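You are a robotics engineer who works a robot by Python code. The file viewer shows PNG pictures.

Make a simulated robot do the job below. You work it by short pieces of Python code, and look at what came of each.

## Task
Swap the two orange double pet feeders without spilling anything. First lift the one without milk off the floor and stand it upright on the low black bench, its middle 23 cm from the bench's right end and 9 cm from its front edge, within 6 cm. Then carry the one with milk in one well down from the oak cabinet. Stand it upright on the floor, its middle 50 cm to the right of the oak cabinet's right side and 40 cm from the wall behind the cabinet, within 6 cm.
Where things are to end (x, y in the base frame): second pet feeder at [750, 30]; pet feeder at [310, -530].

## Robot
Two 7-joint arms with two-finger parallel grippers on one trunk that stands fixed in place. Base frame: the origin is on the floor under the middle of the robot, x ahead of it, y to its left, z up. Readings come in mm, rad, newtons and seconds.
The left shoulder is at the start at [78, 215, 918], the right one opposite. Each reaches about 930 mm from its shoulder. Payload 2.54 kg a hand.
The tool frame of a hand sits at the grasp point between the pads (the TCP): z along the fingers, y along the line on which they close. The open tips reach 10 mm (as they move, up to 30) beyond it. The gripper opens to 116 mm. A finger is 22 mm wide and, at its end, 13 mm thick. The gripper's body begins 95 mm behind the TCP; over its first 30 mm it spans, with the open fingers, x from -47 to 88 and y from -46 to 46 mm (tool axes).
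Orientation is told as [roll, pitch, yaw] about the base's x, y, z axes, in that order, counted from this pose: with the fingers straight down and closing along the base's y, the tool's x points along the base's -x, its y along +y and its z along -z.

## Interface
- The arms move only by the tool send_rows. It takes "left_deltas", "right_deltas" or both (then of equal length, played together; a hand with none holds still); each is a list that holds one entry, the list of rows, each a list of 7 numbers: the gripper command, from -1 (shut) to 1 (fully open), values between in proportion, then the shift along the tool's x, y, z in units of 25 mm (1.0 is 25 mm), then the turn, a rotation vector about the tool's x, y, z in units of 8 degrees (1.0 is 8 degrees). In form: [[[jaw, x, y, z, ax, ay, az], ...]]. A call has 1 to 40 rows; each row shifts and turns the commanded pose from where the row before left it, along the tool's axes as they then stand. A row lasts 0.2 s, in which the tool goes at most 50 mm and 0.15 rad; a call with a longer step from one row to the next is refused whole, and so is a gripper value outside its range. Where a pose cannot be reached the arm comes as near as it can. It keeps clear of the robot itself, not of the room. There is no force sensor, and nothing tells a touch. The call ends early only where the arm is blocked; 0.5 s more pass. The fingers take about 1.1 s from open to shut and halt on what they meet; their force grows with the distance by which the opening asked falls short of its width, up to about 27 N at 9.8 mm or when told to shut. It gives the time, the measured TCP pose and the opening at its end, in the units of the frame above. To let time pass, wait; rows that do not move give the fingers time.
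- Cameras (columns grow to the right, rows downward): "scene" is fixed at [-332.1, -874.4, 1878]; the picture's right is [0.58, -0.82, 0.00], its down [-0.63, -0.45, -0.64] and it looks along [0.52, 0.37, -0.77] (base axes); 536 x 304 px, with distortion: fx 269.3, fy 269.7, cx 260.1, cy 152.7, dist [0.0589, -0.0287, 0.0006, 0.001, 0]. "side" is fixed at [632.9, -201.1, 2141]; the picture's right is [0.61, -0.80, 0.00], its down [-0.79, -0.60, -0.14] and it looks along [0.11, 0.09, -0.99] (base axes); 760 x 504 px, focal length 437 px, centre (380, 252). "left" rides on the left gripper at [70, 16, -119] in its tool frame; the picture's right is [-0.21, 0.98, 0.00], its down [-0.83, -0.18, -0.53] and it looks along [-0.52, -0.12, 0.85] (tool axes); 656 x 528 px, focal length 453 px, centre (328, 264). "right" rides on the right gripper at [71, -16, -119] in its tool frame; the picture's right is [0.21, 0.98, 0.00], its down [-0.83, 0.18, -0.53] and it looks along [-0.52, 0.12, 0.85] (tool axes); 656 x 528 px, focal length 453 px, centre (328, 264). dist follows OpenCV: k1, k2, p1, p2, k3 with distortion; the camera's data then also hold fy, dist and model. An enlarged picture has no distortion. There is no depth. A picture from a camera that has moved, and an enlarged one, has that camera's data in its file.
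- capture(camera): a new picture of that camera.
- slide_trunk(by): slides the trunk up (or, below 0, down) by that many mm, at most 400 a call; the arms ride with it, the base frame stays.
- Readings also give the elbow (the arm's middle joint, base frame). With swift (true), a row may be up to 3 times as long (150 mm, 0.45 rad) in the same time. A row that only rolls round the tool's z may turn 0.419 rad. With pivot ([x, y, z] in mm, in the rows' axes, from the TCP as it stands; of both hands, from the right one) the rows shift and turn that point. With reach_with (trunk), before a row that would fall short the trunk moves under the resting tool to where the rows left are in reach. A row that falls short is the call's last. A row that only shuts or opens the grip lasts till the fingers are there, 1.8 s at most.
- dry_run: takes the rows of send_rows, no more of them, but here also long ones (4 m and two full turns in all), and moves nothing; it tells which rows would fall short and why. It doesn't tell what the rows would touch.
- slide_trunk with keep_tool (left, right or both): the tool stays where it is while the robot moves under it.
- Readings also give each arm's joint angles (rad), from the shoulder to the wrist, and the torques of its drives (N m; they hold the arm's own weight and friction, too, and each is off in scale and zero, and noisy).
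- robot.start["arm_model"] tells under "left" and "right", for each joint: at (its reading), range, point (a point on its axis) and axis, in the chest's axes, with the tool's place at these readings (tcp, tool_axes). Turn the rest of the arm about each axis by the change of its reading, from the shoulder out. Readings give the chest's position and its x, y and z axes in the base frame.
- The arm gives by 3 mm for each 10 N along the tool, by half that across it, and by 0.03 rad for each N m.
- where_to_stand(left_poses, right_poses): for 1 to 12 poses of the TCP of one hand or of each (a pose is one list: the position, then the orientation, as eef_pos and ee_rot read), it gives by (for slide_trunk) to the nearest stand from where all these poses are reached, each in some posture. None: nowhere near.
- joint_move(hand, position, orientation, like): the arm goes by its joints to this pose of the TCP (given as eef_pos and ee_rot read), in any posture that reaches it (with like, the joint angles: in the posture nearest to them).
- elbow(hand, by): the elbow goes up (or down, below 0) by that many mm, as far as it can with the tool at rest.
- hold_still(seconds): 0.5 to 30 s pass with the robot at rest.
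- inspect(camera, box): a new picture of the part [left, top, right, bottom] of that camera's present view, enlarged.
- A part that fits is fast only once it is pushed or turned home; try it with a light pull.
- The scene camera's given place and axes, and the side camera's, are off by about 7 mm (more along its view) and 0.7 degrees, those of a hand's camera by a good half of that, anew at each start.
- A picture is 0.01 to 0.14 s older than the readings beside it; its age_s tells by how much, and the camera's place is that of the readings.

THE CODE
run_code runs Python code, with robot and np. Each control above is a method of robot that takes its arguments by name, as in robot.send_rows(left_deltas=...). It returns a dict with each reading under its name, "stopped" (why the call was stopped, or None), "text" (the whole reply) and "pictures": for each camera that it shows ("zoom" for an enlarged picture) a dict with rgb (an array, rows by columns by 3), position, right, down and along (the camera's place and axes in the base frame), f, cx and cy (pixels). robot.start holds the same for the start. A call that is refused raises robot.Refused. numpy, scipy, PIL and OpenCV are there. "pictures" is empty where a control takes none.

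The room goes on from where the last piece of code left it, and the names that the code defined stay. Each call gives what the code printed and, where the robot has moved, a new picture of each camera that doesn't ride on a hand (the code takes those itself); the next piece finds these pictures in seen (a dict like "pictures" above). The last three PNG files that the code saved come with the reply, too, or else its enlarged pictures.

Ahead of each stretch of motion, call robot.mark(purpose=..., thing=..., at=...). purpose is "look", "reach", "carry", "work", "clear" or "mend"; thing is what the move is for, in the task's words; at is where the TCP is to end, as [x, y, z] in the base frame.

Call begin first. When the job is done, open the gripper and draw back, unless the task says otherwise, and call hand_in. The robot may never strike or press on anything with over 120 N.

Request:
begin()

```text
The code runs in /workdir/runs/start0.
t: 0.0
left_eef_pos: [481.0, 7.9, 1146.8]
left_ee_rot: [-0.002, -0.002, 0.002]
left_finger_gap: 115.9
left_joint angles: [2.642, 0.023, -2.108, 0.826, -0.485, 2.011, -2.393]
left_joint torques: [12.28, 2.59, 3.61, -4.41, 0.03, -0.11, 0.05]
left_elbow: [252.8, 207.0, 1219.0]
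right_eef_pos: [455.3, -486.0, 1115.1]
right_ee_rot: [-0.002, 0.002, -0.001]
right_finger_gap: 116.3
right_joint angles: [2.473, -0.016, 1.674, 0.932, 0.752, 2.011, 2.08]
right_joint torques: [17.83, -5.09, -4.12, -5.92, -0.05, 0.06, 0.06]
right_elbow: [295.4, -230.9, 1194.2]
trunk travel left (down, up): [-155.0, 134.0]
chest position: [47.9, -0.3, 918.1]
chest axes: [[1.0, 0.0002, 0.0], [-0.0002, 1.0, 0.0], [0.0, 0.0, 1.0]]
at 0 s; pictures: scene, side
```

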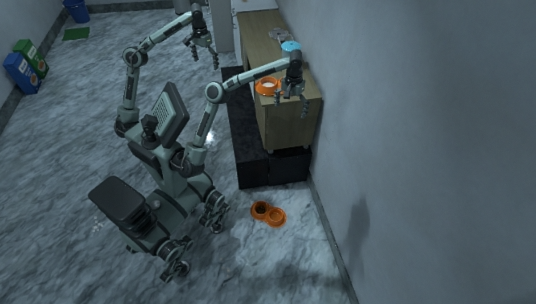

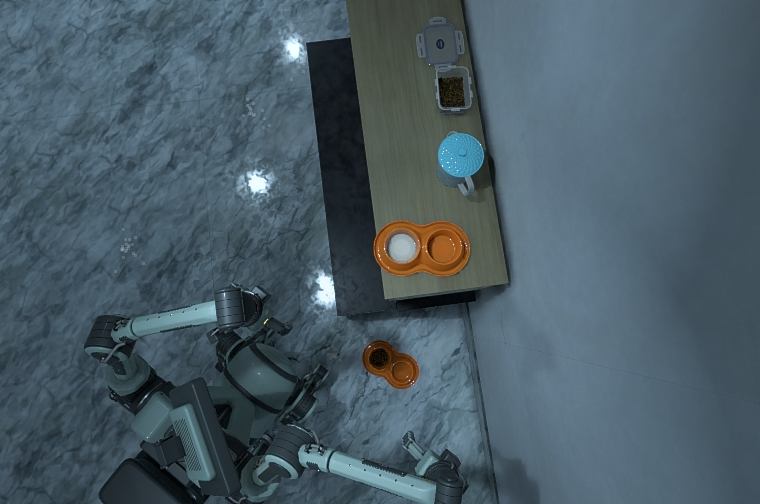

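```python
import json
print({k:v for k,v in robot.start.items() if k not in('pictures','text')})
for k,p in robot.start['pictures'].items(): print(k,{a:b for a,b in p.items() if a!='rgb'})
from PIL import Image
Z={}
def insp(cam,box,name):
    r=robot.inspect(camera=cam,box=box)
    p=r['pictures']['zoom']; Z[name]=p
    Image.fromarray(p['rgb']).save(name+'.png')
    print(name,p['rgb'].shape,{a:b for a,b in p.items() if a!='rgb'})
    return p
insp('side',[345,320,440,405],'s_floor')
insp('side',[360,200,490,300],'s_cab')
insp('scene',[235,185,305,240],'c_floor')
```

```text
{'stopped': None, 't': 0.0, 'left_eef_pos': [481.0, 7.9, 1146.8], 'left_ee_rot': [-0.002, -0.002, 0.002], 'left_finger_gap': 115.9, 'left_joint angles': [2.642, 0.023, -2.108, 0.826, -0.485, 2.011, -2.393], 'left_joint torques': [12.28, 2.59, 3.61, -4.41, 0.03, -0.11, 0.05], 'left_elbow': [252.8, 207.0, 1219.0], 'right_eef_pos': [455.3, -486.0, 1115.1], 'right_ee_rot': [-0.002, 0.002, -0.001], 'right_finger_gap': 116.3, 'right_joint angles': [2.473, -0.016, 1.674, 0.932, 0.752, 2.011, 2.08], 'right_joint torques': [17.83, -5.09, -4.12, -5.92, -0.05, 0.06, 0.06], 'right_elbow': [295.4, -230.9, 1194.2], 'trunk travel left (down, up)': [-155.0, 134.0], 'chest position': [47.9, -0.3, 918.1], 'chest axes': [[1.0, 0.0002, 0.0], [-0.0002, 1.0, 0.0], [0.0, 0.0, 1.0]], 'arm_model': {'left': {'at': [2.64173, 0.02304, -2.10906, 0.82484, -0.48503, 2.00992, -2.39197], 'range': [[-1.15192, 2.96706], [-0.40143, 2.56563], [-2.56563, 2.56563], [0.03491, 2.51327], [-2.86234, 2.86234], [-2.00713, 2.00713], [-3.00197, 3.00197]], 'point': [[30.0, 150.6, 0.0], [30.0, 215.0, 0.0], [80.3, 217.4, 92.1], [206.9, 205.9, 302.5], [279.8, 151.0, 365.0], [433.0, 8.8, 463.9], [433.1, 8.7, 408.9]], 'axis': [[0.0, -1.0, 0.0], [-0.8776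, 0.0, 0.4794], [-0.4793, -0.023, -0.8774], [0.7479, 0.5125, -0.422], [-0.6626, 0.6148, -0.4277], [0.6804, 0.7328, -0.0006], [-0.0016, 0.0024, 1.0]], 'slides': [False, False, False, False, False, False, False], 'tcp': [433.4, 8.3, 228.9], 'tool_axes': [[-1.0, -0.0012, -0.0016], [-0.0012, 1.0, -0.0024], [0.0016, -0.0024, -1.0]]}, 'right': {'at': [2.47278, -0.01501, 1.6729, 0.93183, 0.75224, 2.00992, 2.08061], 'range': [[-1.15192, 2.96706], [-0.40143, 2.56563], [-2.56563, 2.56563], [0.03491, 2.51327], [-2.86234, 2.86234], [-2.00713, 2.00713], [-3.00197, 3.00197]], 'point': [[30.0, -150.6, 0.0], [30.0, -215.0, 0.0], [95.1, -213.4, 82.4], [248.8, -229.6, 273.5], [305.7, -303.4, 333.1], [407.8, -486.0, 431.7], [407.8, -486.0, 376.7]], 'axis': [[0.0, -1.0, 0.0], [0.7845, 0.0, -0.6201], [0.62, 0.015, 0.7844], [0.7795, 0.1019, -0.6181], [0.4414, -0.7895, 0.4265], [0.8728, 0.488, -0.0001], [0.0006, -0.0012, -1.0]], 'slides': [False, False, False, False, False, False, False], 'tcp': [407.9, -486.3, 196.7], 'tool_axes': [[-1.0, -0.0001, -0.0006], [-0.0001, 1.0, -0.0012], [0.0006, -0.0012, -1.0]]}}}
scene {'position': array([-332.1, -874.4, 1878. ]), 'right': array([ 0.5775, -0.8164,  0.    ]), 'down': array([-0.6291, -0.445 , -0.6373]), 'along': array([ 0.5203,  0.368 , -0.7706]), 'f': 269.3, 'cx': 260.1, 'cy': 152.7, 'fy': 269.7, 'dist': array([ 0.0589, -0.0287,  0.0006,  0.001 ,  0.    ]), 'model': 'radial', 'age_s': 0.051}
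right {'position': array([ 384.7, -500.2, 1234.6]), 'right': array([-2.152e-01,  9.765e-01, -9.000e-04]), 'down': array([0.8264, 0.1826, 0.5327]), 'along': array([ 0.5204,  0.1139, -0.8463]), 'f': 453.2, 'cx': 328.0, 'cy': 264.0, 'age_s': 0.033}
left {'position': array([ 411.4,   23.6, 1264.8]), 'right': array([ 0.2136,  0.9769, -0.0024]), 'down': array([ 0.8245, -0.179 ,  0.5368]), 'along': array([ 0.5239, -0.1166, -0.8437]), 'f': 453.2, 'cx': 328.0, 'cy': 264.0, 'age_s': 0.036}
side {'position': array([ 632.9, -201.1, 2141. ]), 'right': array([ 0.6064, -0.7952,  0.    ]), 'down': array([-0.7873, -0.6003, -0.1408]), 'along': array([ 0.1119,  0.0853, -0.99  ]), 'f': 437.0, 'cx': 380.0, 'cy': 252.0, 'age_s': 0.073}
s_floor (504, 760, 3) {'position': array([ 632.9, -201.1, 2141. ]), 'right': array([ 0.6064, -0.7952,  0.    ]), 'down': array([-0.7873, -0.6003, -0.1408]), 'along': array([ 0.1119,  0.0853, -0.99  ]), 'f': 2591.4, 'cx': 305.9, 'cy': -403.2, 'age_s': 0.073}
s_cab (504, 760, 3) {'position': array([ 632.9, -201.1, 2141. ]), 'right': array([ 0.6064, -0.7952,  0.    ]), 'down': array([-0.7873, -0.6003, -0.1408]), 'along': array([ 0.1119,  0.0853, -0.99  ]), 'f': 2202.7, 'cx': 153.2, 'cy': 262.1, 'age_s': 0.073}
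c_floor (306, 536, 3) {'position': array([-332.1, -874.4, 1878. ]), 'right': array([ 0.5775, -0.8164,  0.    ]), 'down': array([-0.6291, -0.445 , -0.6373]), 'along': array([ 0.5203,  0.368 , -0.7706]), 'f': 1514.1, 'cx': 212.6, 'cy': -180.6, 'age_s': 0.051}
at 0 s; pictures: s_floor.png, s_cab.png, c_floor.png
```

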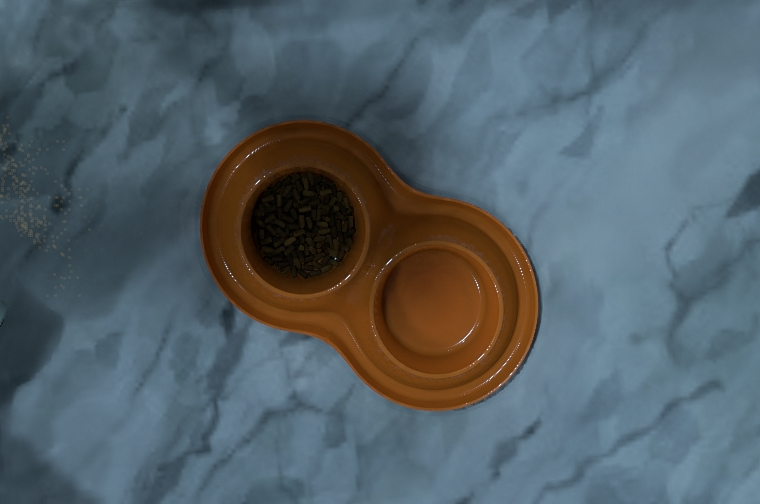

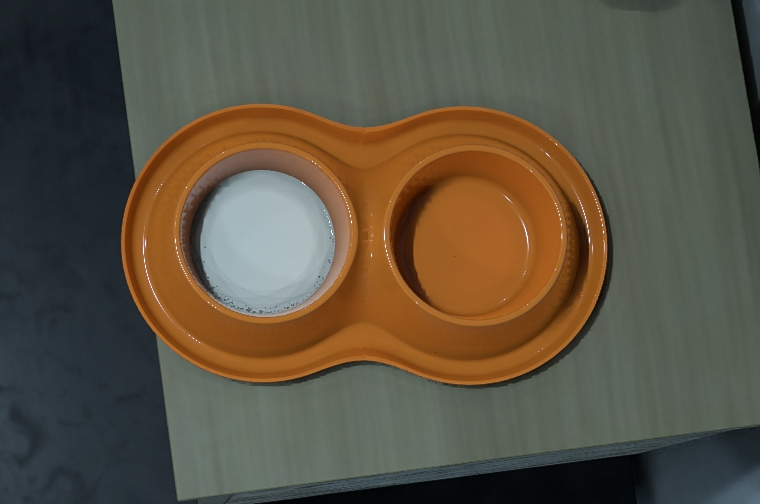

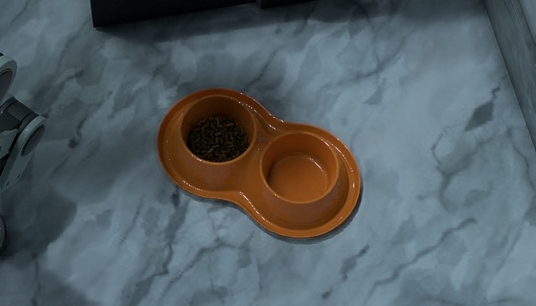

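```python
insp('scene',[240,65,305,110],'c_cab')
insp('scene',[205,50,335,200],'c_bench')
for c in ['left','right']:
    r=robot.capture(camera=c); p=r['pictures'][c]; Z[c+'0']=p
Image.fromarray(np.hstack([Z['left0']['rgb'],Z['right0']['rgb']])).save('hands.png')
```

```text
c_cab (306, 536, 3) {'position': array([-332.1, -874.4, 1878. ]), 'right': array([ 0.5775, -0.8164,  0.    ]), 'down': array([-0.6291, -0.445 , -0.6373]), 'along': array([ 0.5203,  0.368 , -0.7706]), 'f': 1850.6, 'cx': 183.1, 'cy': 598.2, 'age_s': 0.051}
c_bench (306, 536, 3) {'position': array([-332.1, -874.4, 1878. ]), 'right': array([ 0.5775, -0.8164,  0.    ]), 'down': array([-0.6291, -0.445 , -0.6373]), 'along': array([ 0.5203,  0.368 , -0.7706]), 'f': 553.9, 'cx': 247.9, 'cy': 209.3, 'age_s': 0.051}
at 0 s; pictures: c_cab.png, c_bench.png, hands.png
```

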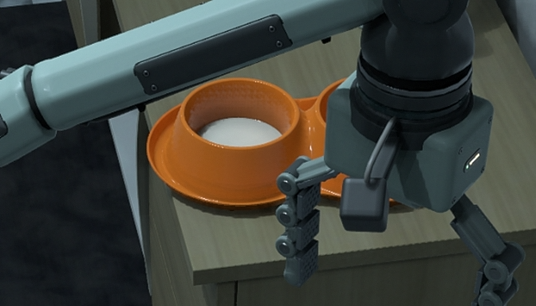

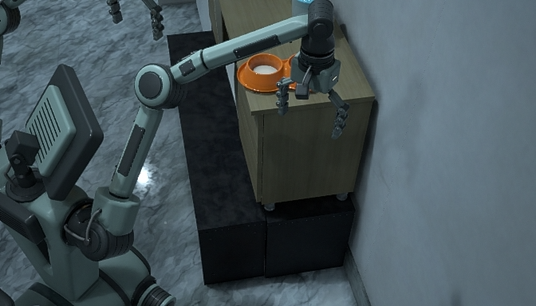

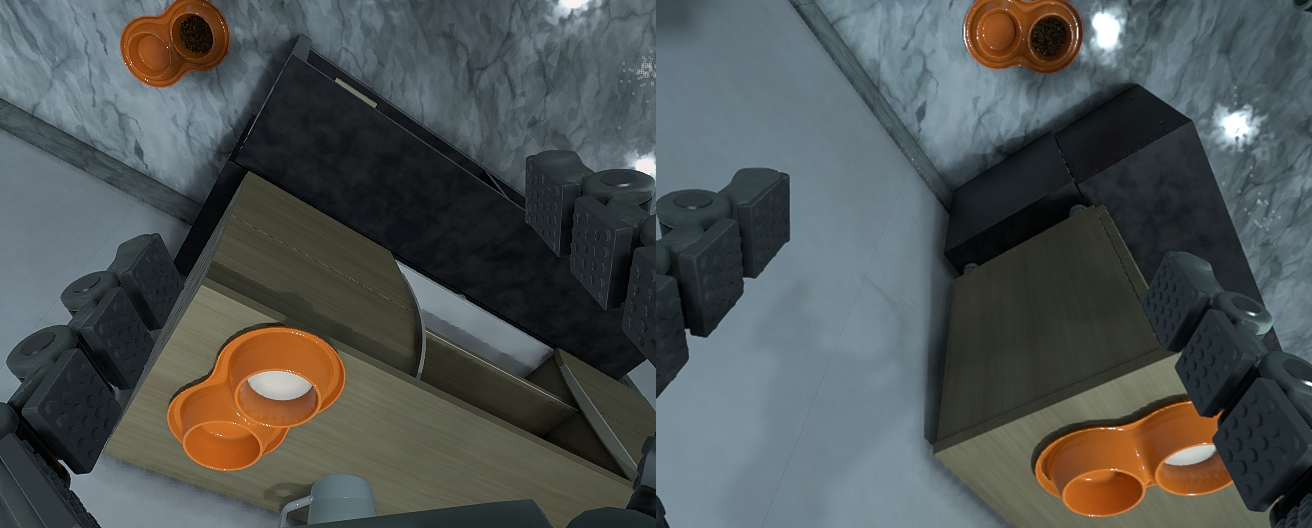

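```python
insp('left',[150,310,360,480],'l_cab')
insp('right',[360,380,600,528],'r_cab')
insp('right',[295,0,440,90],'r_floor')
import cv2
def ray(p,u,v):
    x=(u-p['cx'])/p['f']; y=(v-p['cy'])/p.get('fy',p['f'])
    if 'dist' in p:
        K=np.array([[p['f'],0,p['cx']],[0,p['fy'],p['cy']],[0,0,1]])
        x,y=cv2.undistortPoints(np.array([[[u,v]]],float),K,np.array(p['dist']))[0,0]
    d=np.array(p['along'])+x*np.array(p['right'])+y*np.array(p['down'])
    return np.array(p['position'],float),d/np.linalg.norm(d)
def onz(p,u,v,z):
    o,d=ray(p,u,v); return o+d*(z-o[2])/d[2]
def tri(obs):
    A=np.zeros((3,3));b=np.zeros(3);R=[]
    for p,u,v in obs:
        o,d=ray(p,u,v);M=np.eye(3)-np.outer(d,d);A+=M;b+=M@o;R.append((o,M))
    X=np.linalg.solve(A,b)
    return X.round(1),[round(float(np.linalg.norm(M@(X-o))),1) for o,M in R]
def proj(p,X):
    X=np.atleast_2d(X)-p['position']
    x=X@p['right']/(X@p['along']);y=X@p['down']/(X@p['along'])
    if 'dist' in p:
        k1,k2,p1,p2,k3=p['dist'];r2=x*x+y*y;s=1+k1*r2+k2*r2**2
        x,y=x*s+2*p1*x*y+p2*(r2+2*x*x),y*s+p1*(r2+2*y*y)+2*p2*x*y
    return np.c_[x*p['f']+p['cx'],y*p.get('fy',p['f'])+p['cy']]
S0=robot.start['pictures']
```

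```text
l_cab (528, 656, 3) {'position': array([ 411.4,   23.6, 1264.8]), 'right': array([ 0.2136,  0.9769, -0.0024]), 'down': array([ 0.8245, -0.179 ,  0.5368]), 'along': array([ 0.5239, -0.1166, -0.8437]), 'f': 1407.5, 'cx': 554.7, 'cy': -142.9, 'age_s': 0.036}
r_cab (528, 656, 3) {'position': array([ 384.7, -500.2, 1234.6]), 'right': array([-2.152e-01,  9.765e-01, -9.000e-04]), 'down': array([0.8264, 0.1826, 0.5327]), 'along': array([ 0.5204,  0.1139, -0.8463]), 'f': 1238.7, 'cx': -87.5, 'cy': -193.6, 'age_s': 0.033}
r_floor (528, 656, 3) {'position': array([ 384.7, -500.2, 1234.6]), 'right': array([-2.152e-01,  9.765e-01, -9.000e-04]), 'down': array([0.8264, 0.1826, 0.5327]), 'along': array([ 0.5204,  0.1139, -0.8463]), 'f': 2050.3, 'cx': 149.3, 'cy': 1194.4, 'age_s': 0.033}
at 0 s; pictures: l_cab.png, r_cab.png, r_floor.png
```

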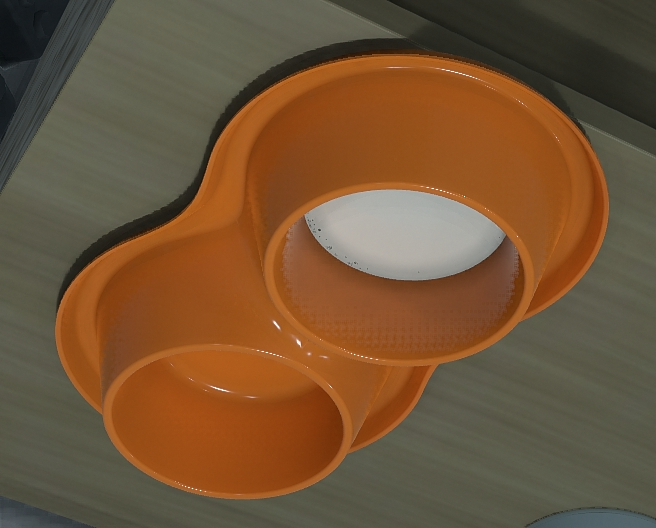

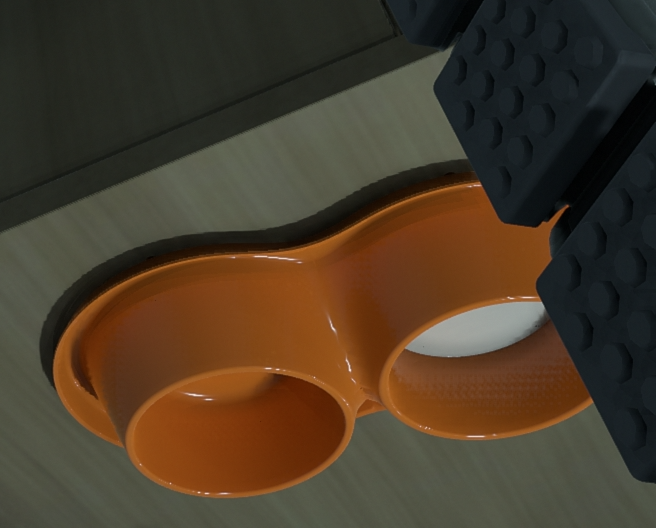

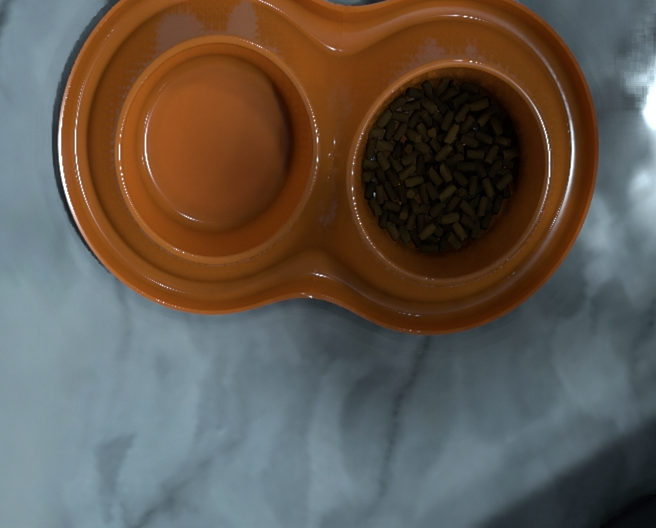

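```python
print('milk',tri([(Z['s_cab'],266.5,232),(Z['l_cab'],399,273)]))
print('milk3',tri([(Z['s_cab'],266.5,232),(Z['l_cab'],399,273),(Z['c_cab'],240,113)]))
print('empty',tri([(Z['s_cab'],476,235.5),(Z['l_cab'],228,420),(Z['r_cab'],240,432)]))
print('kib',tri([(Z['s_floor'],305,232),(Z['c_floor'],219,129),(Z['r_floor'],449,173)]))
print('kib-empty',tri([(Z['s_floor'],436,309),(Z['c_floor'],300,167),(Z['r_floor'],218,150)]))
# cabinet top front right corner
print('cabFR',tri([(Z['s_cab'],177,500),(Z['c_cab'],193,271),(Z['left0'],207,277)]))
print('cabFR',tri([(Z['s_cab'],177,500),(Z['c_cab'],193,271)]))
print('cabBR',tri([(S0['side'],509,284),(Z['c_bench'],374,96),(Z['right0'],278,451)]))
print('benchFR top',tri([(S0['side'],337,316),(Z['c_bench'],198,230),(Z['right0'],538,122),(Z['left0'],295,55)]))
print('benchFR bottom',tri([(Z['c_bench'],204,285),(Z['right0'],480,84),(Z['left0'],302,34)]))
insp('left',[180,20,420,230],'l_bench')
insp('right',[270,60,570,300],'r_bench')
insp('side',[300,200,520,340],'s_bench')
```

```text
milk (array([ 829.7, -133.3,  879.3]), [0.8, 0.8])
milk3 (array([ 822.6, -128.5,  888.9]), [7.9, 2.1, 7.6])
empty (array([ 898.8, -228.6,  890.9]), [2.9, 6.0, 5.6])
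kib (array([ 466.2, -324.2,   57.2]), [2.5, 3.2, 0.7])
kib-empty (array([ 481.8, -442.4,   57. ]), [1.5, 2.6, 1.3])
cabFR (array([ 672.5, -179. ,  833.6]), [7.7, 5.6, 5.2])
cabFR (array([ 672.8, -181. ,  839.7]), [5.8, 5.8])
cabBR (array([ 928.7, -445.1,  849.8]), [7.4, 11.5, 5.0])
benchFR top (array([520.2, -64.1, 361.3]), [4.1, 3.1, 4.4, 2.7])
benchFR bottom (array([519. , -67.6,   5. ]), [5.8, 6.5, 2.6])
l_bench (528, 656, 3) {'position': array([ 411.4,   23.6, 1264.8]), 'right': array([ 0.2136,  0.9769, -0.0024]), 'down': array([ 0.8245, -0.179 ,  0.5368]), 'along': array([ 0.5239, -0.1166, -0.8437]), 'f': 1139.4, 'cx': 398.4, 'cy': 613.5, 'age_s': 0.036}
r_bench (528, 656, 3) {'position': array([ 384.7, -500.2, 1234.6]), 'right': array([-2.152e-01,  9.765e-01, -9.000e-04]), 'down': array([0.8264, 0.1826, 0.5327]), 'along': array([ 0.5204,  0.1139, -0.8463]), 'f': 991.0, 'cx': 126.8, 'cy': 447.7, 'age_s': 0.033}
s_bench (504, 760, 3) {'position': array([ 632.9, -201.1, 2141. ]), 'right': array([ 0.6064, -0.7952,  0.    ]), 'down': array([-0.7873, -0.6003, -0.1408]), 'along': array([ 0.1119,  0.0853, -0.99  ]), 'f': 1509.8, 'cx': 276.4, 'cy': 189.8, 'age_s': 0.073}
at 0 s; pictures: l_bench.png, r_bench.png, s_bench.png
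```

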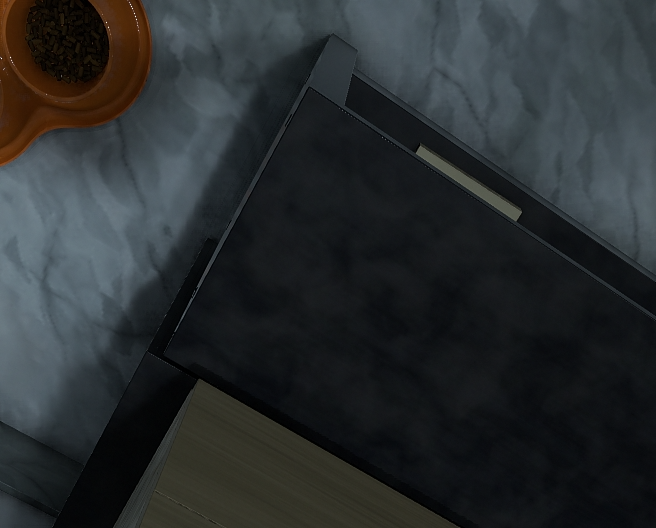

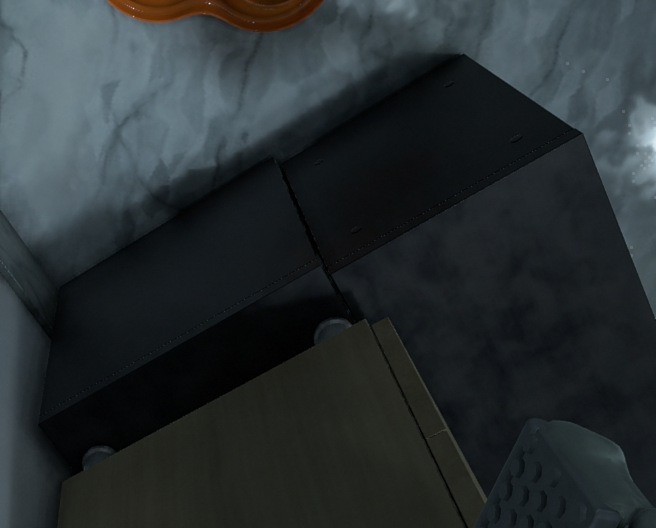

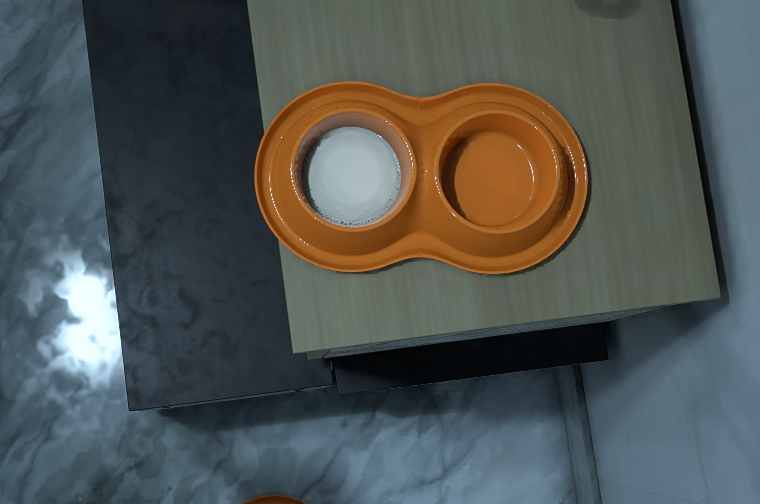

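```python
sb=Z['s_bench']
B0=onz(sb,128,411,360);B1=onz(S0['side'],307,42,360);B2=onz(sb,333,386,360)
print(B0,B1,B2)
e1=(B1-B0)/np.linalg.norm(B1-B0); e2=np.array([e1[1],-e1[0],0])
print(e1,e2,np.degrees(np.arctan2(e1[1],e1[0])),'depth',(B2-B0)@e2,(B2-B0)@e1)
print('target1',B0+230*e1+90*e2)
C0=onz(sb,292,353,836);C1=onz(sb,720,298,836);C2=onz(sb,247,0,836)
print(C0,C1,C2,[( (c-B0)@e1,(c-B0)@e2) for c in (C0,C1,C2)])
for uv in [(466,306),(486,430),(497,503)]:
    w=onz(S0['side'],*uv,0);print('wall',w,(w-B0)@e1,(w-B0)@e2)
T2=np.array([310,-530,0]);print('T2',(T2-B0)@e1,(T2-B0)@e2)
T1=np.array([750,30,0]);print('T1',(T1-B0)@e1,(T1-B0)@e2)
# feeder dims
sc=Z['s_cab']
def d(p,a,b,z): return np.linalg.norm(onz(p,*a,z)-onz(p,*b,z))
print('rim outer',d(sc,(175,232),(358,232),890),d(sc,(266,141),(266,323),890),'inner',d(sc,(181,232),(351,232),890))
print('len',d(sc,(121,243),(608,245),848),'wid',d(sc,(262,103),(262,382),848),'waist',d(sc,(365,127),(365,361),848))
print('bottom dia',d(sc,(411,245),(530,245),840),'milk',d(sc,(192,240),(335,240),858))
print(onz(sc,266.5,232,890),onz(sc,476,235.5,890))
sf=Z['s_floor']
print('floor feeder rim',d(sf,(240,232),(370,232),57),'len',d(sf,(209,183),(531,353),12), onz(sf,305,232,57),onz(sf,436,309,57))
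print(robot.start['text'])
```

```text
[521.78771919 -68.02837789 360.        ] [1383.92496415  777.14472339  360.        ] [ 689.99277368 -240.87871379  360.        ]
[0.71409747 0.70004628 0.        ] [ 0.70004628 -0.71409747  0.        ] 44.430717529948716 depth 241.18331134352468 -0.888431220658886
target1 [749.03430336  28.71349506 360.        ]
[ 675.82367394 -185.26829079  836.        ] [ 937.78137793 -450.80386716  836.        ] [900.08050083  35.45855806 836.        ] [(np.float64(27.923320471963358), np.float64(191.55302322716054)), (np.float64(29.099461034079063), np.float64(564.5538244233107)), (np.float64(342.58356407216274), np.float64(190.9226968886542))]
wall [ 917.58240582 -510.0543208     0.        ] -26.802633808991295 592.7242082116363
wall [ 506.78285517 -920.86825156    0.        ] -607.7423202929226 598.5066985346649
wall [  277.12777831 -1145.56683767     0.        ] -929.0378404538783 598.1942075848702
T2 -474.63859247775184 181.63156158567782
T1 231.59021453376593 89.75734242116756
rim outer 105.19052218606659 105.87724984593132 inner 97.71797142967937
len 289.0932489723208 wid 167.53530868055768 waist 140.49238241740142
bottom dia 71.076719951055 milk 84.25703984954457
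[ 827.68878329 -134.50263159  890.        ] [ 899.06683338 -231.46075528  890.        ]
floor feeder rim 102.04768839674509 len 289.40604886073123 [ 467.54010521 -326.3386965    57.        ] [ 482.92253919 -443.40230808   57.        ]
t: 0.0
left_eef_pos: [481.0, 7.9, 1146.8]
left_ee_rot: [-0.002, -0.002, 0.002]
left_finger_gap: 115.9
left_joint angles: [2.642, 0.023, -2.108, 0.826, -0.485, 2.011, -2.393]
left_joint torques: [12.28, 2.59, 3.61, -4.41, 0.03, -0.11, 0.05]
left_elbow: [252.8, 207.0, 1219.0]
right_eef_pos: [455.3, -486.0, 1115.1]
right_ee_rot: [-0.002, 0.002, -0.001]
right_finger_gap: 116.3
right_joint angles: [2.473, -0.016, 1.674, 0.932, 0.752, 2.011, 2.08]
right_joint torques: [17.83, -5.09, -4.12, -5.92, -0.05, 0.06, 0.06]
right_elbow: [295.4, -230.9, 1194.2]
trunk travel left (down, up): [-155.0, 134.0]
chest position: [47.9, -0.3, 918.1]
chest axes: [[1.0, 0.0002, 0.0], [-0.0002, 1.0, 0.0], [0.0, 0.0, 1.0]]
at 0 s; pictures: none, as the robot has not moved
```

```python
insp('scene',[262,65,322,125],'c_grip')
insp('side',[190,300,380,450],'s_base')
insp('scene',[140,170,300,300],'c_base')
```

```text
c_grip (306, 536, 3) {'position': array([-332.1, -874.4, 1878. ]), 'right': array([ 0.5775, -0.8164,  0.    ]), 'down': array([-0.6291, -0.445 , -0.6373]), 'along': array([ 0.5203,  0.368 , -0.7706]), 'f': 1386.0, 'cx': 104.5, 'cy': 448.0, 'age_s': 0.051}
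s_base (504, 760, 3) {'position': array([ 632.9, -201.1, 2141. ]), 'right': array([ 0.6064, -0.7952,  0.    ]), 'down': array([-0.7873, -0.6003, -0.1408]), 'along': array([ 0.1119,  0.0853, -0.99  ]), 'f': 1468.5, 'cx': 699.2, 'cy': -161.3, 'age_s': 0.073}
c_base (306, 536, 3) {'position': array([-332.1, -874.4, 1878. ]), 'right': array([ 0.5775, -0.8164,  0.    ]), 'down': array([-0.6291, -0.445 , -0.6373]), 'along': array([ 0.5203,  0.368 , -0.7706]), 'f': 646.2, 'cx': 362.9, 'cy': -41.1, 'age_s': 0.051}
at 0 s; pictures: c_grip.png, s_base.png, c_base.png
```

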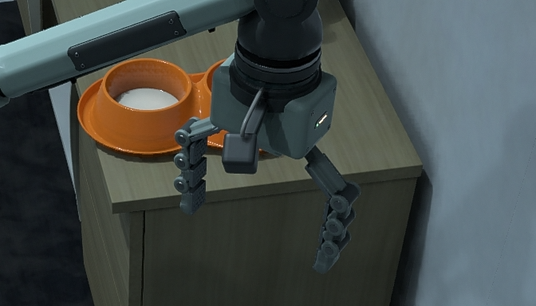

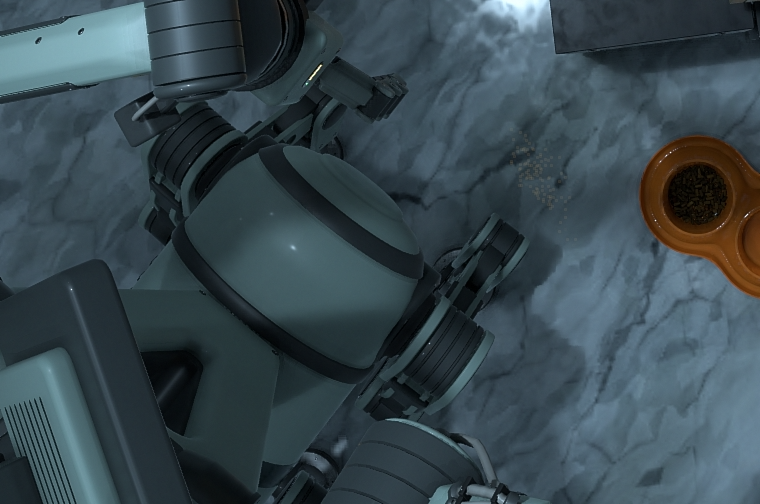

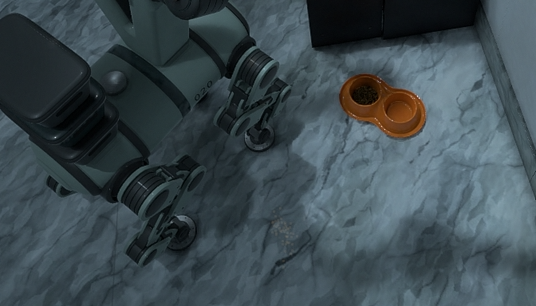

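```python
insp('left',[225,350,335,440],'l_milk')
insp('side',[370,215,475,285],'s_milk')
insp('left',[110,0,240,100],'l_floor')
```

```text
l_milk (528, 656, 3) {'position': array([ 411.4,   23.6, 1264.8]), 'right': array([ 0.2136,  0.9769, -0.0024]), 'down': array([ 0.8245, -0.179 ,  0.5368]), 'along': array([ 0.5239, -0.1166, -0.8437]), 'f': 2658.7, 'cx': 609.6, 'cy': -504.5, 'age_s': 0.036}
s_milk (504, 760, 3) {'position': array([ 632.9, -201.1, 2141. ]), 'right': array([ 0.6064, -0.7952,  0.    ]), 'down': array([-0.7873, -0.6003, -0.1408]), 'along': array([ 0.1119,  0.0853, -0.99  ]), 'f': 3146.7, 'cx': 74.0, 'cy': 266.4, 'age_s': 0.073}
l_floor (528, 656, 3) {'position': array([ 411.4,   23.6, 1264.8]), 'right': array([ 0.2136,  0.9769, -0.0024]), 'down': array([ 0.8245, -0.179 ,  0.5368]), 'along': array([ 0.5239, -0.1166, -0.8437]), 'f': 2286.8, 'cx': 1100.1, 'cy': 1332.2, 'age_s': 0.036}
at 0 s; pictures: l_milk.png, s_milk.png, l_floor.png
```

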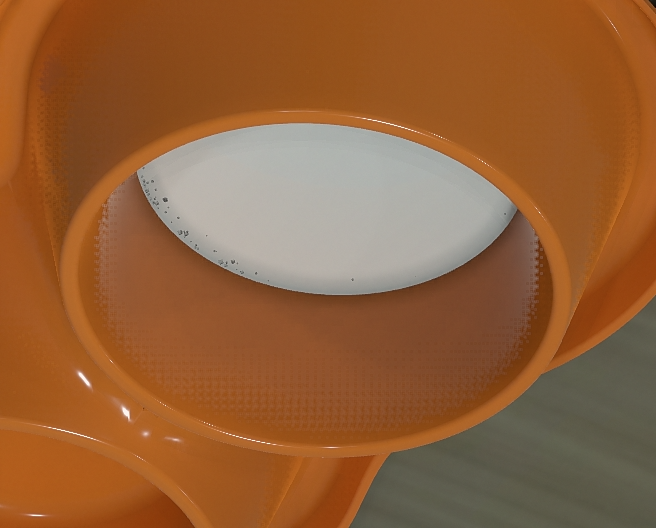

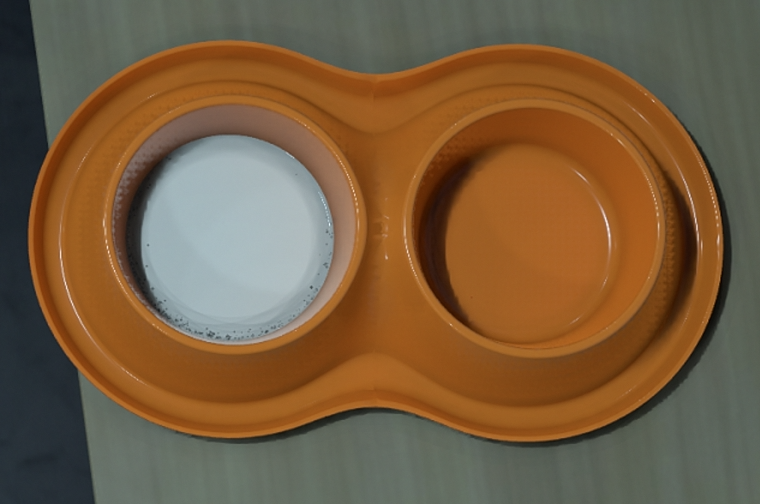

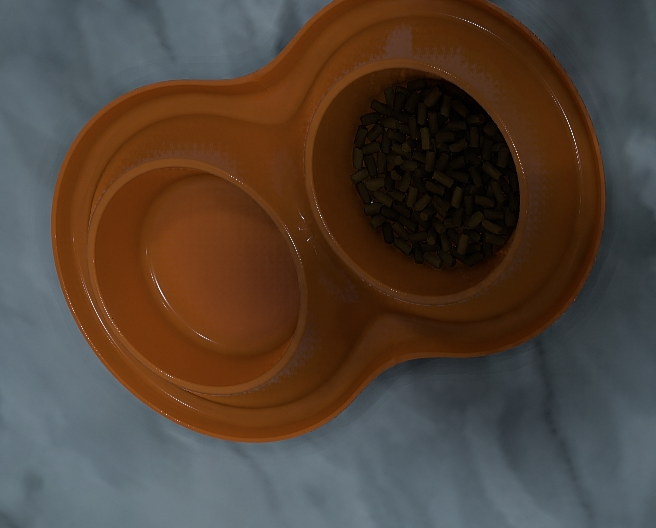

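```python
from scipy.optimize import least_squares
from scipy.ndimage import map_coordinates, gaussian_filter
def circ(c,r,n=120):
    t=np.linspace(0,2*np.pi,n,endpoint=False); return np.c_[c[0]+r*np.cos(t),c[1]+r*np.sin(t),np.full(n,c[2])]
def fitc(p,pts,z):
    P=np.array([onz(p,u,v,z)[:2] for u,v in pts])
    r=least_squares(lambda q:np.linalg.norm(P-q[:2],axis=1)-q[2],[*P.mean(0),45])
    return r.x.round(1),np.abs(r.fun).max().round(1)
def overlay(p,curves,name,scale=1.5):
    im=cv2.resize(p['rgb'],None,fx=scale,fy=scale,interpolation=cv2.INTER_CUBIC).copy()
    cols=[(0,255,0),(0,255,255),(255,0,255),(255,255,0),(255,255,255),(255,0,0)]
    for i,c in enumerate(curves):
        for u,v in proj(p,c): 
            if abs(u)<5000 and abs(v)<5000: cv2.circle(im,(int(round((u+.5)*scale-.5)),int(round((v+.5)*scale-.5))),1,cols[i%6],-1)
    Image.fromarray(im).save(name+'.png')
lm=Z['l_milk']
rim=[(61,280),(300,110),(571,295),(340,458),(545,371),(385,455),(135,157),(480,155)]
milk=[(136,175),(160,220),(200,256),(260,284),(340,295),(420,285),(480,254),(517,212)]
for z in (880,885,890): print('rim',z,fitc(lm,rim,z))
for z in (840,845,850,855,860): print('milk',z,fitc(lm,milk,z))
sm=Z['s_milk']
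rim_s=[(104,225),(235,95),(367,225),(235,355)]
milk_s=[(228,134),(334,238),(127,238),(302,163),(305,312),(160,160)]
for z in (885,): print('rim s',z,fitc(sm,rim_s,z))
for z in (840,850,860): print('milk s',z,fitc(sm,milk_s,z))
lf=Z['l_floor']
print('kib rim',fitc(lf,[(304,165),(400,59),(527,200),(432,305)],55))
for z in (10,20,30): print('kib',z,fitc(lf,[(351,165),(365,210),(400,250),(450,269),(490,258),(365,110),(400,85)],z))
print('empty rim',fitc(lf,[(87,258),(178,158),(307,290),(220,395)],55))
for z in (0,5,10): print('bottom',z,fitc(lf,[(141,250),(158,305),(200,345),(250,356),(160,193),(200,175)],z))
```

```text
rim 880 (array([ 833.1, -132.9,   54. ]), np.float64(0.5))
rim 885 (array([ 827.6, -130.8,   53.3]), np.float64(0.5))
rim 890 (array([ 822.1, -128.8,   52.5]), np.float64(0.5))
milk 840 (array([ 835.4, -134.4,   44.7]), np.float64(0.3))
milk 845 (array([ 830.4, -132.5,   44.2]), np.float64(0.3))
milk 850 (array([ 825.4, -130.6,   43.7]), np.float64(0.3))
milk 855 (array([ 820.4, -128.8,   43.1]), np.float64(0.3))
milk 860 (array([ 815.4, -126.9,   42.6]), np.float64(0.3))
rim s 885 (array([ 828.1, -134.3,   53.1]), np.float64(0.0))
milk s 840 (array([ 829.5, -133.6,   43.7]), np.float64(0.4))
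milk s 850 (array([ 828. , -134.1,   43.3]), np.float64(0.4))
milk s 860 (array([ 826.5, -134.6,   43. ]), np.float64(0.4))
kib rim (array([ 461.9, -323.5,   52.5]), np.float64(0.1))
kib 10 (array([ 462.2, -324.1,   41.8]), np.float64(0.6))
kib 20 (array([ 461.8, -321.4,   41.5]), np.float64(0.6))
kib 30 (array([ 461.4, -318.6,   41.2]), np.float64(0.6))
empty rim (array([ 478.1, -442.3,   52.6]), np.float64(0.2))
bottom 0 (array([ 478.7, -447.1,   42.1]), np.float64(0.3))
bottom 5 (array([ 478.5, -445.3,   42. ]), np.float64(0.3))
bottom 10 (array([ 478.2, -443.4,   41.8]), np.float64(0.3))
at 0 s; pictures: none, as the robot has not moved
```

```python
from scipy.spatial.transform import Rotation as Rot, Slerp
R0=np.diag([-1.,1,-1])
def RR(roll,pitch,yaw): return Rot.from_euler('xyz',[roll,pitch,yaw]).as_matrix()@R0
def Rd(lean,yaw): return RR(0,-np.radians(lean),np.radians(yaw))
def rpy(R): return Rot.from_matrix(R@R0.T).as_euler('xyz')
def pose(p,R): return [*map(float,p),*map(float,rpy(R))]
TIP=28
for lean in (15,20,25,30,35):
  for s in (0,15,30):
    R=Rd(lean,-45.6); tip=np.array([750,29,360+30])-s*e1
    p=tip-TIP*R[:,2]; w=p-235*R[:,2]
    r=robot.where_to_stand(right_poses=[pose(p,R)])
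    print('bench',lean,s,p.round(),round(np.linalg.norm(w-[78,-215,763])),r['text'][:150].replace('\n',' | '))
for lean in (25,30,35,40):
    R=Rd(lean,36.4); tip=np.array([863,-183,863])
    p=tip-TIP*R[:,2]; w=p-235*R[:,2]
    r=robot.where_to_stand(right_poses=[pose(p,R)])
    print('cab',lean,p.round(),round(np.linalg.norm(w-[78,-215,1052])),r['text'][:150].replace('\n',' | '))
for lean in (15,25,35):
    R=Rd(lean,7.5); tip=np.array([470,-384,30])
    p=tip-TIP*R[:,2]; w=p-235*R[:,2]
    r=robot.where_to_stand(right_poses=[pose(p,R)])
    print('floor',lean,p.round(),round(np.linalg.norm(w-[78,-215,763])),r['text'][:150].replace('\n',' | '))
```

```text
bench 15 0 [745.  34. 417.] 700 by: None
bench 15 15 [734.  24. 417.] 686 by: None
bench 15 30 [724.  13. 417.] 672 by: None
bench 20 0 [743.  36. 416.] 694 by: None
bench 20 15 [733.  25. 416.] 680 by: None
bench 20 30 [722.  15. 416.] 666 by: None
bench 25 0 [742.  37. 415.] 690 by: None
bench 25 15 [731.  27. 415.] 676 by: None
bench 25 30 [720.  16. 415.] 662 by: None
bench 30 0 [740.  39. 414.] 687 by: None
bench 30 15 [729.  29. 414.] 673 by: None
bench 30 30 [719.  18. 414.] 658 by: None
bench 35 0 [739.  40. 413.] 685 by: None
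bench 35 15 [728.  30. 413.] 671 by: None
bench 35 30 [717.  19. 413.] 657 by: None
cab 25 [ 853. -190.  888.] 698 by: None
cab 30 [ 852. -191.  887.] 682 by: None
cab 35 [ 850. -193.  886.] 667 by: None
cab 40 [ 849. -194.  884.] 653 by: 100.0
floor 15 [ 463. -385.   57.] 605 by: -100.0
floor 25 [ 458. -386.   55.] 598 by: -100.0
floor 35 [ 454. -386.   53.] 602 by: -100.0
at 0 s; pictures: scene, side
```

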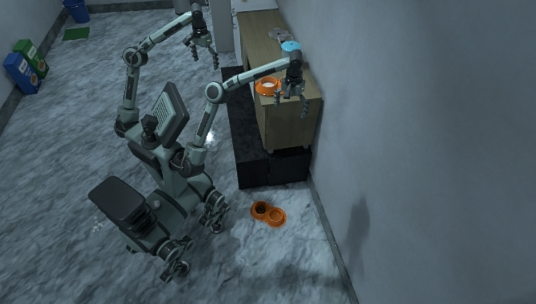

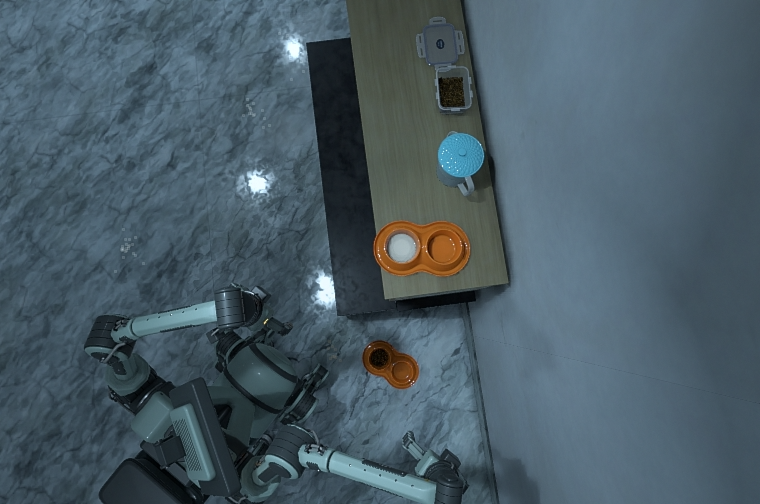

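```python
AM=robot.start['arm_model']
def fk(q,hand='right',chest=np.array([47.9,-0.3,918.1])):
    m=AM[hand]; R=np.eye(3); t=np.zeros(3); pts=[]
    for i in range(7):
        a=np.array(m['axis'][i]);a=a/np.linalg.norm(a);p=np.array(m['point'][i])
        pts.append(R@p+t+chest)
        Ri=Rot.from_rotvec(a*(q[i]-m['at'][i])).as_matrix()
        t=R@(p-Ri@p)+t; R=R@Ri
    return R@np.array(m['tcp'])+t+chest, R@np.array(m['tool_axes']).T, np.array(pts)
rng=np.array(AM['right']['range'])
def ik(p,R,q0,cz,hand='right',w=0.5):
    ch=np.array([47.9,-0.3,cz]); rg=np.array(AM[hand]['range'])
    def f(q):
        P,Q,_=fk(q,hand,ch)
        return np.r_[P-p,200*Rot.from_matrix(Q@R.T).as_rotvec(),w*(q-q0)]
    r=least_squares(f,np.clip(q0,rg[:,0]+1e-3,rg[:,1]-1e-3),bounds=(rg[:,0],rg[:,1]))
    return r.x,np.linalg.norm(r.fun[:6]),fk(r.x,hand,ch)[2]
def rows_from(p0,Rs0,path):
    rows=[];p=np.array(p0,float);R=Rs0
    for P,Q,j in path:
        dp=R.T@(np.array(P)-p)/25; dr=np.degrees(Rot.from_matrix(R.T@Q).as_rotvec())/8
        rows.append([float(j),*map(float,dp),*map(float,dr)]); p=np.array(P,float);R=Q
    return rows
st=robot.start
p0=np.array(st['right_eef_pos']);Rr=RR(*st['right_ee_rot'])
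q0=np.array(st['right_joint angles'])
for lean,s in ((25,0),(25,15),(25,30),(30,20)):
    R=Rd(lean,-45.6); tip=np.array([750,29,390])-s*e1; p=tip-TIP*R[:,2]
    q,e,pts=ik(p,R,np.array([1.2,0,0,0.8,0,0,0]),763); print(lean,s,q.round(2),round(e,1),pts[3].round())
    print(robot.dry_run(right_deltas=[rows_from(p0,Rr,[(p,R,0)])])['text'])
for lean in (30,33,36):
    R=Rd(lean,36.4); tip=np.array([863,-183,863]); p=tip-TIP*R[:,2]
    q,e,pts=ik(p,R,np.array([1.6,0,0,0.8,0,0,0]),1052); print(lean,q.round(2),round(e,1),pts[3].round())
    print(robot.dry_run(right_deltas=[rows_from(p0,Rr,[(p,R,0)])])['text'])
```

```text
25 0 [ 1.26 -0.4  -0.85  0.24  0.26 -1.39  1.44] 0.1 [383. -65. 679.]
right hand would fall short: row 1 (row 1: the arm would meet the robot's body; short by 687.0 mm and 0.681 rad; the last pose is in reach with the trunk moved by -150.0 mm; with reach_with the robot looks for a place from which the rows are in reach)
25 15 [ 1.06 -0.4  -0.37  0.54 -0.29 -1.53  1.32] 0.0 [366. -72. 624.]
right hand would fall short: row 1 (row 1: the arm would meet the robot's body; short by 680.0 mm and 0.681 rad; the last pose is in reach with the trunk moved by -100.0 mm; with reach_with the robot looks for a place from which the rows are in reach)
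25 30 [ 0.97 -0.4  -0.29  0.7  -0.39 -1.59  1.25] 0.0 [352. -73. 597.]
right hand would fall short: row 1 (row 1: the arm would meet the robot's body; short by 673.0 mm and 0.681 rad; the last pose is in reach with the trunk moved by -50.0 mm; with reach_with the robot looks for a place from which the rows are in reach)
30 20 [ 0.99 -0.4  -0.41  0.63 -0.37 -1.55  1.34] 0.0 [355. -71. 604.]
right hand would fall short: row 1 (row 1: the arm would meet the robot's body; short by 698.0 mm and 0.733 rad; the last pose is in reach with the trunk moved by -100.0 mm; with reach_with the robot looks for a place from which the rows are in reach)
30 [ 1.41  0.06  0.05  0.45  0.29 -1.45 -0.68] 0.0 [ 426. -236. 1015.]
right hand would fall short: row 1 (row 1: the arm is stretched; short by 26.0 mm and 0.035 rad; the last pose is in reach with the trunk moved by 50.0 mm; with reach_with the robot looks for a place from which the rows are in reach)
33 [ 1.33  0.07  0.02  0.58  0.36 -1.46 -0.67] 0.0 [ 422. -242.  988.]
every row is in reach
36 [ 1.27  0.09  0.01  0.68  0.42 -1.46 -0.66] 0.0 [ 417. -248.  968.]
every row is in reach
at 0 s; pictures: scene, side
```

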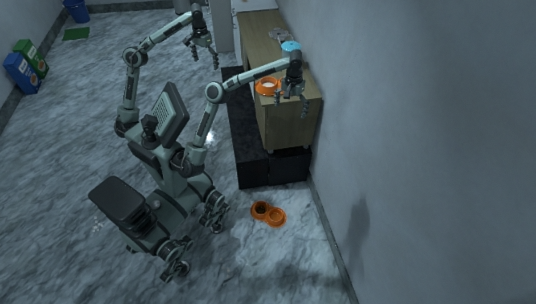

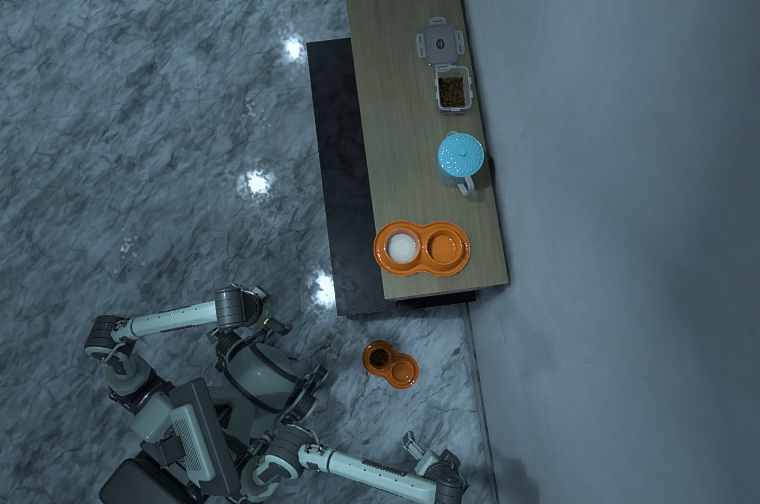

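```python
def jaw(mm): return 2*mm/116-1
def smooth_path(way,vmax=45,acc=12,wmax=0.13,blend=60,n_min=2):
    """way: list of (pos,R,jaw); corners are rounded; returns poses, one per row"""
    P=[];Q=[];J=[];S=[];s=0
    for (a,Ra,ja),(b,Rb,jb) in zip(way[:-1],way[1:]):
        a=np.array(a,float);b=np.array(b,float)
        rv=Rot.from_matrix(Rb@Ra.T).as_rotvec()
        L=max(np.linalg.norm(b-a),np.linalg.norm(rv)/wmax*vmax,1e-3); n=max(int(np.ceil(L)),1)
        for k in range(n):
            t=k/n;P.append(a+t*(b-a));Q.append(Rot.from_matrix(Rot.from_rotvec(rv*t).as_matrix()@Ra).as_quat());J.append(ja+t*(jb-ja))
    P.append(np.array(way[-1][0],float));Q.append(Rot.from_matrix(way[-1][1]).as_quat());J.append(way[-1][2])
    P=np.array(P);Q=np.array(Q);J=np.array(J)
    for i in range(1,len(Q)):
        if Q[i]@Q[i-1]<0:Q[i]*=-1
    X=np.c_[P,Q,J];N=len(X)-1
    if blend and len(way)>2:
        C=np.vstack([np.zeros(8),np.cumsum(X,0)]);Y=X.copy()
        for i in range(N+1):
            h=min(blend,i,N-i);Y[i]=(C[i+h+1]-C[i-h])/(2*h+1)
        X=Y
    n=n_min
    while True:
        v=np.minimum(vmax,acc*np.minimum(np.arange(n)+.5,np.arange(n)[::-1]+.5))
        if v.sum()>=N:break
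        n+=1
    ss=np.cumsum(v)/v.sum()*N
    out=[]
    for s in ss:
        x=np.array([np.interp(s,np.arange(N+1),X[:,k]) for k in range(8)])
        out.append((x[:3],Rot.from_quat(x[3:7]).as_matrix(),float(np.clip(x[7],-1,1))))
    return out
cur=dict(robot.start)
def now(): return np.array(cur['right_eef_pos'],float),RR(*cur['right_ee_rot'])
def show(r):
    print({k:v for k,v in r.items() if k.startswith('right') or k in('t','stopped','chest position','trunk travel left (down, up)','left_eef_pos')})
def go(path,start=None,**kw):
    global cur
    p,R=start if start else now()
    rows=rows_from(p,R,path)
    r=robot.send_rows(right_deltas=[rows],**kw); cur={**cur,**r}; show(r); 
    P,Q=now(); print('err',(P-path[-1][0]).round(1),np.degrees(Rot.from_matrix(Q@path[-1][1].T).as_rotvec()).round(2))
    return r
def dry(path,start=None):
    p,R=start if start else now()
    print(len(path),robot.dry_run(right_deltas=[rows_from(p,R,path)])['text'])
up=np.array([0,0,155.])
Rg=Rd(25,7.8); tipg=np.array([470,-383.5,30.]); pg=tipg-TIP*Rg[:,2]; pre=pg-105*Rg[:,2]
p0,Rr=now()
path=smooth_path([(p0,Rr,1),(pre+up,Rg,jaw(60))])
dry(path)
Rb=Rd(25,-45.6); tipb=np.array([750,29,390.])-18*e1; pb=tipb-TIP*Rb[:,2]
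w=[(pg+up,Rg,-1),(pg+up+[0,0,120],Rg,-1),(np.array([470,-260,480])+up,Rd(25,-35),-1),(pb-200*e1+up+[0,0,65],Rb,-1),(pb+up+[0,0,45],Rb,-1),(pb+up,Rb,-1)]
path2=smooth_path(w)
print(len(path2))
dry(path[2::3]+[path[-1]]+path2)
```

```text
22 every row is in reach
24
32 right hand would fall short: row 17, 18, 19, 20, 21, 22, 23, 24, 25, 26, 27, 28, 29, 30, 31, 32 (row 17: joint 2, 3 at its end (1 is at the shoulder); short by 23.0 mm and 0.052 rad; another posture of the arm reaches the last pose; with reach_with the robot looks for a place from which the rows are in reach)
at 0 s; pictures: scene, side
```

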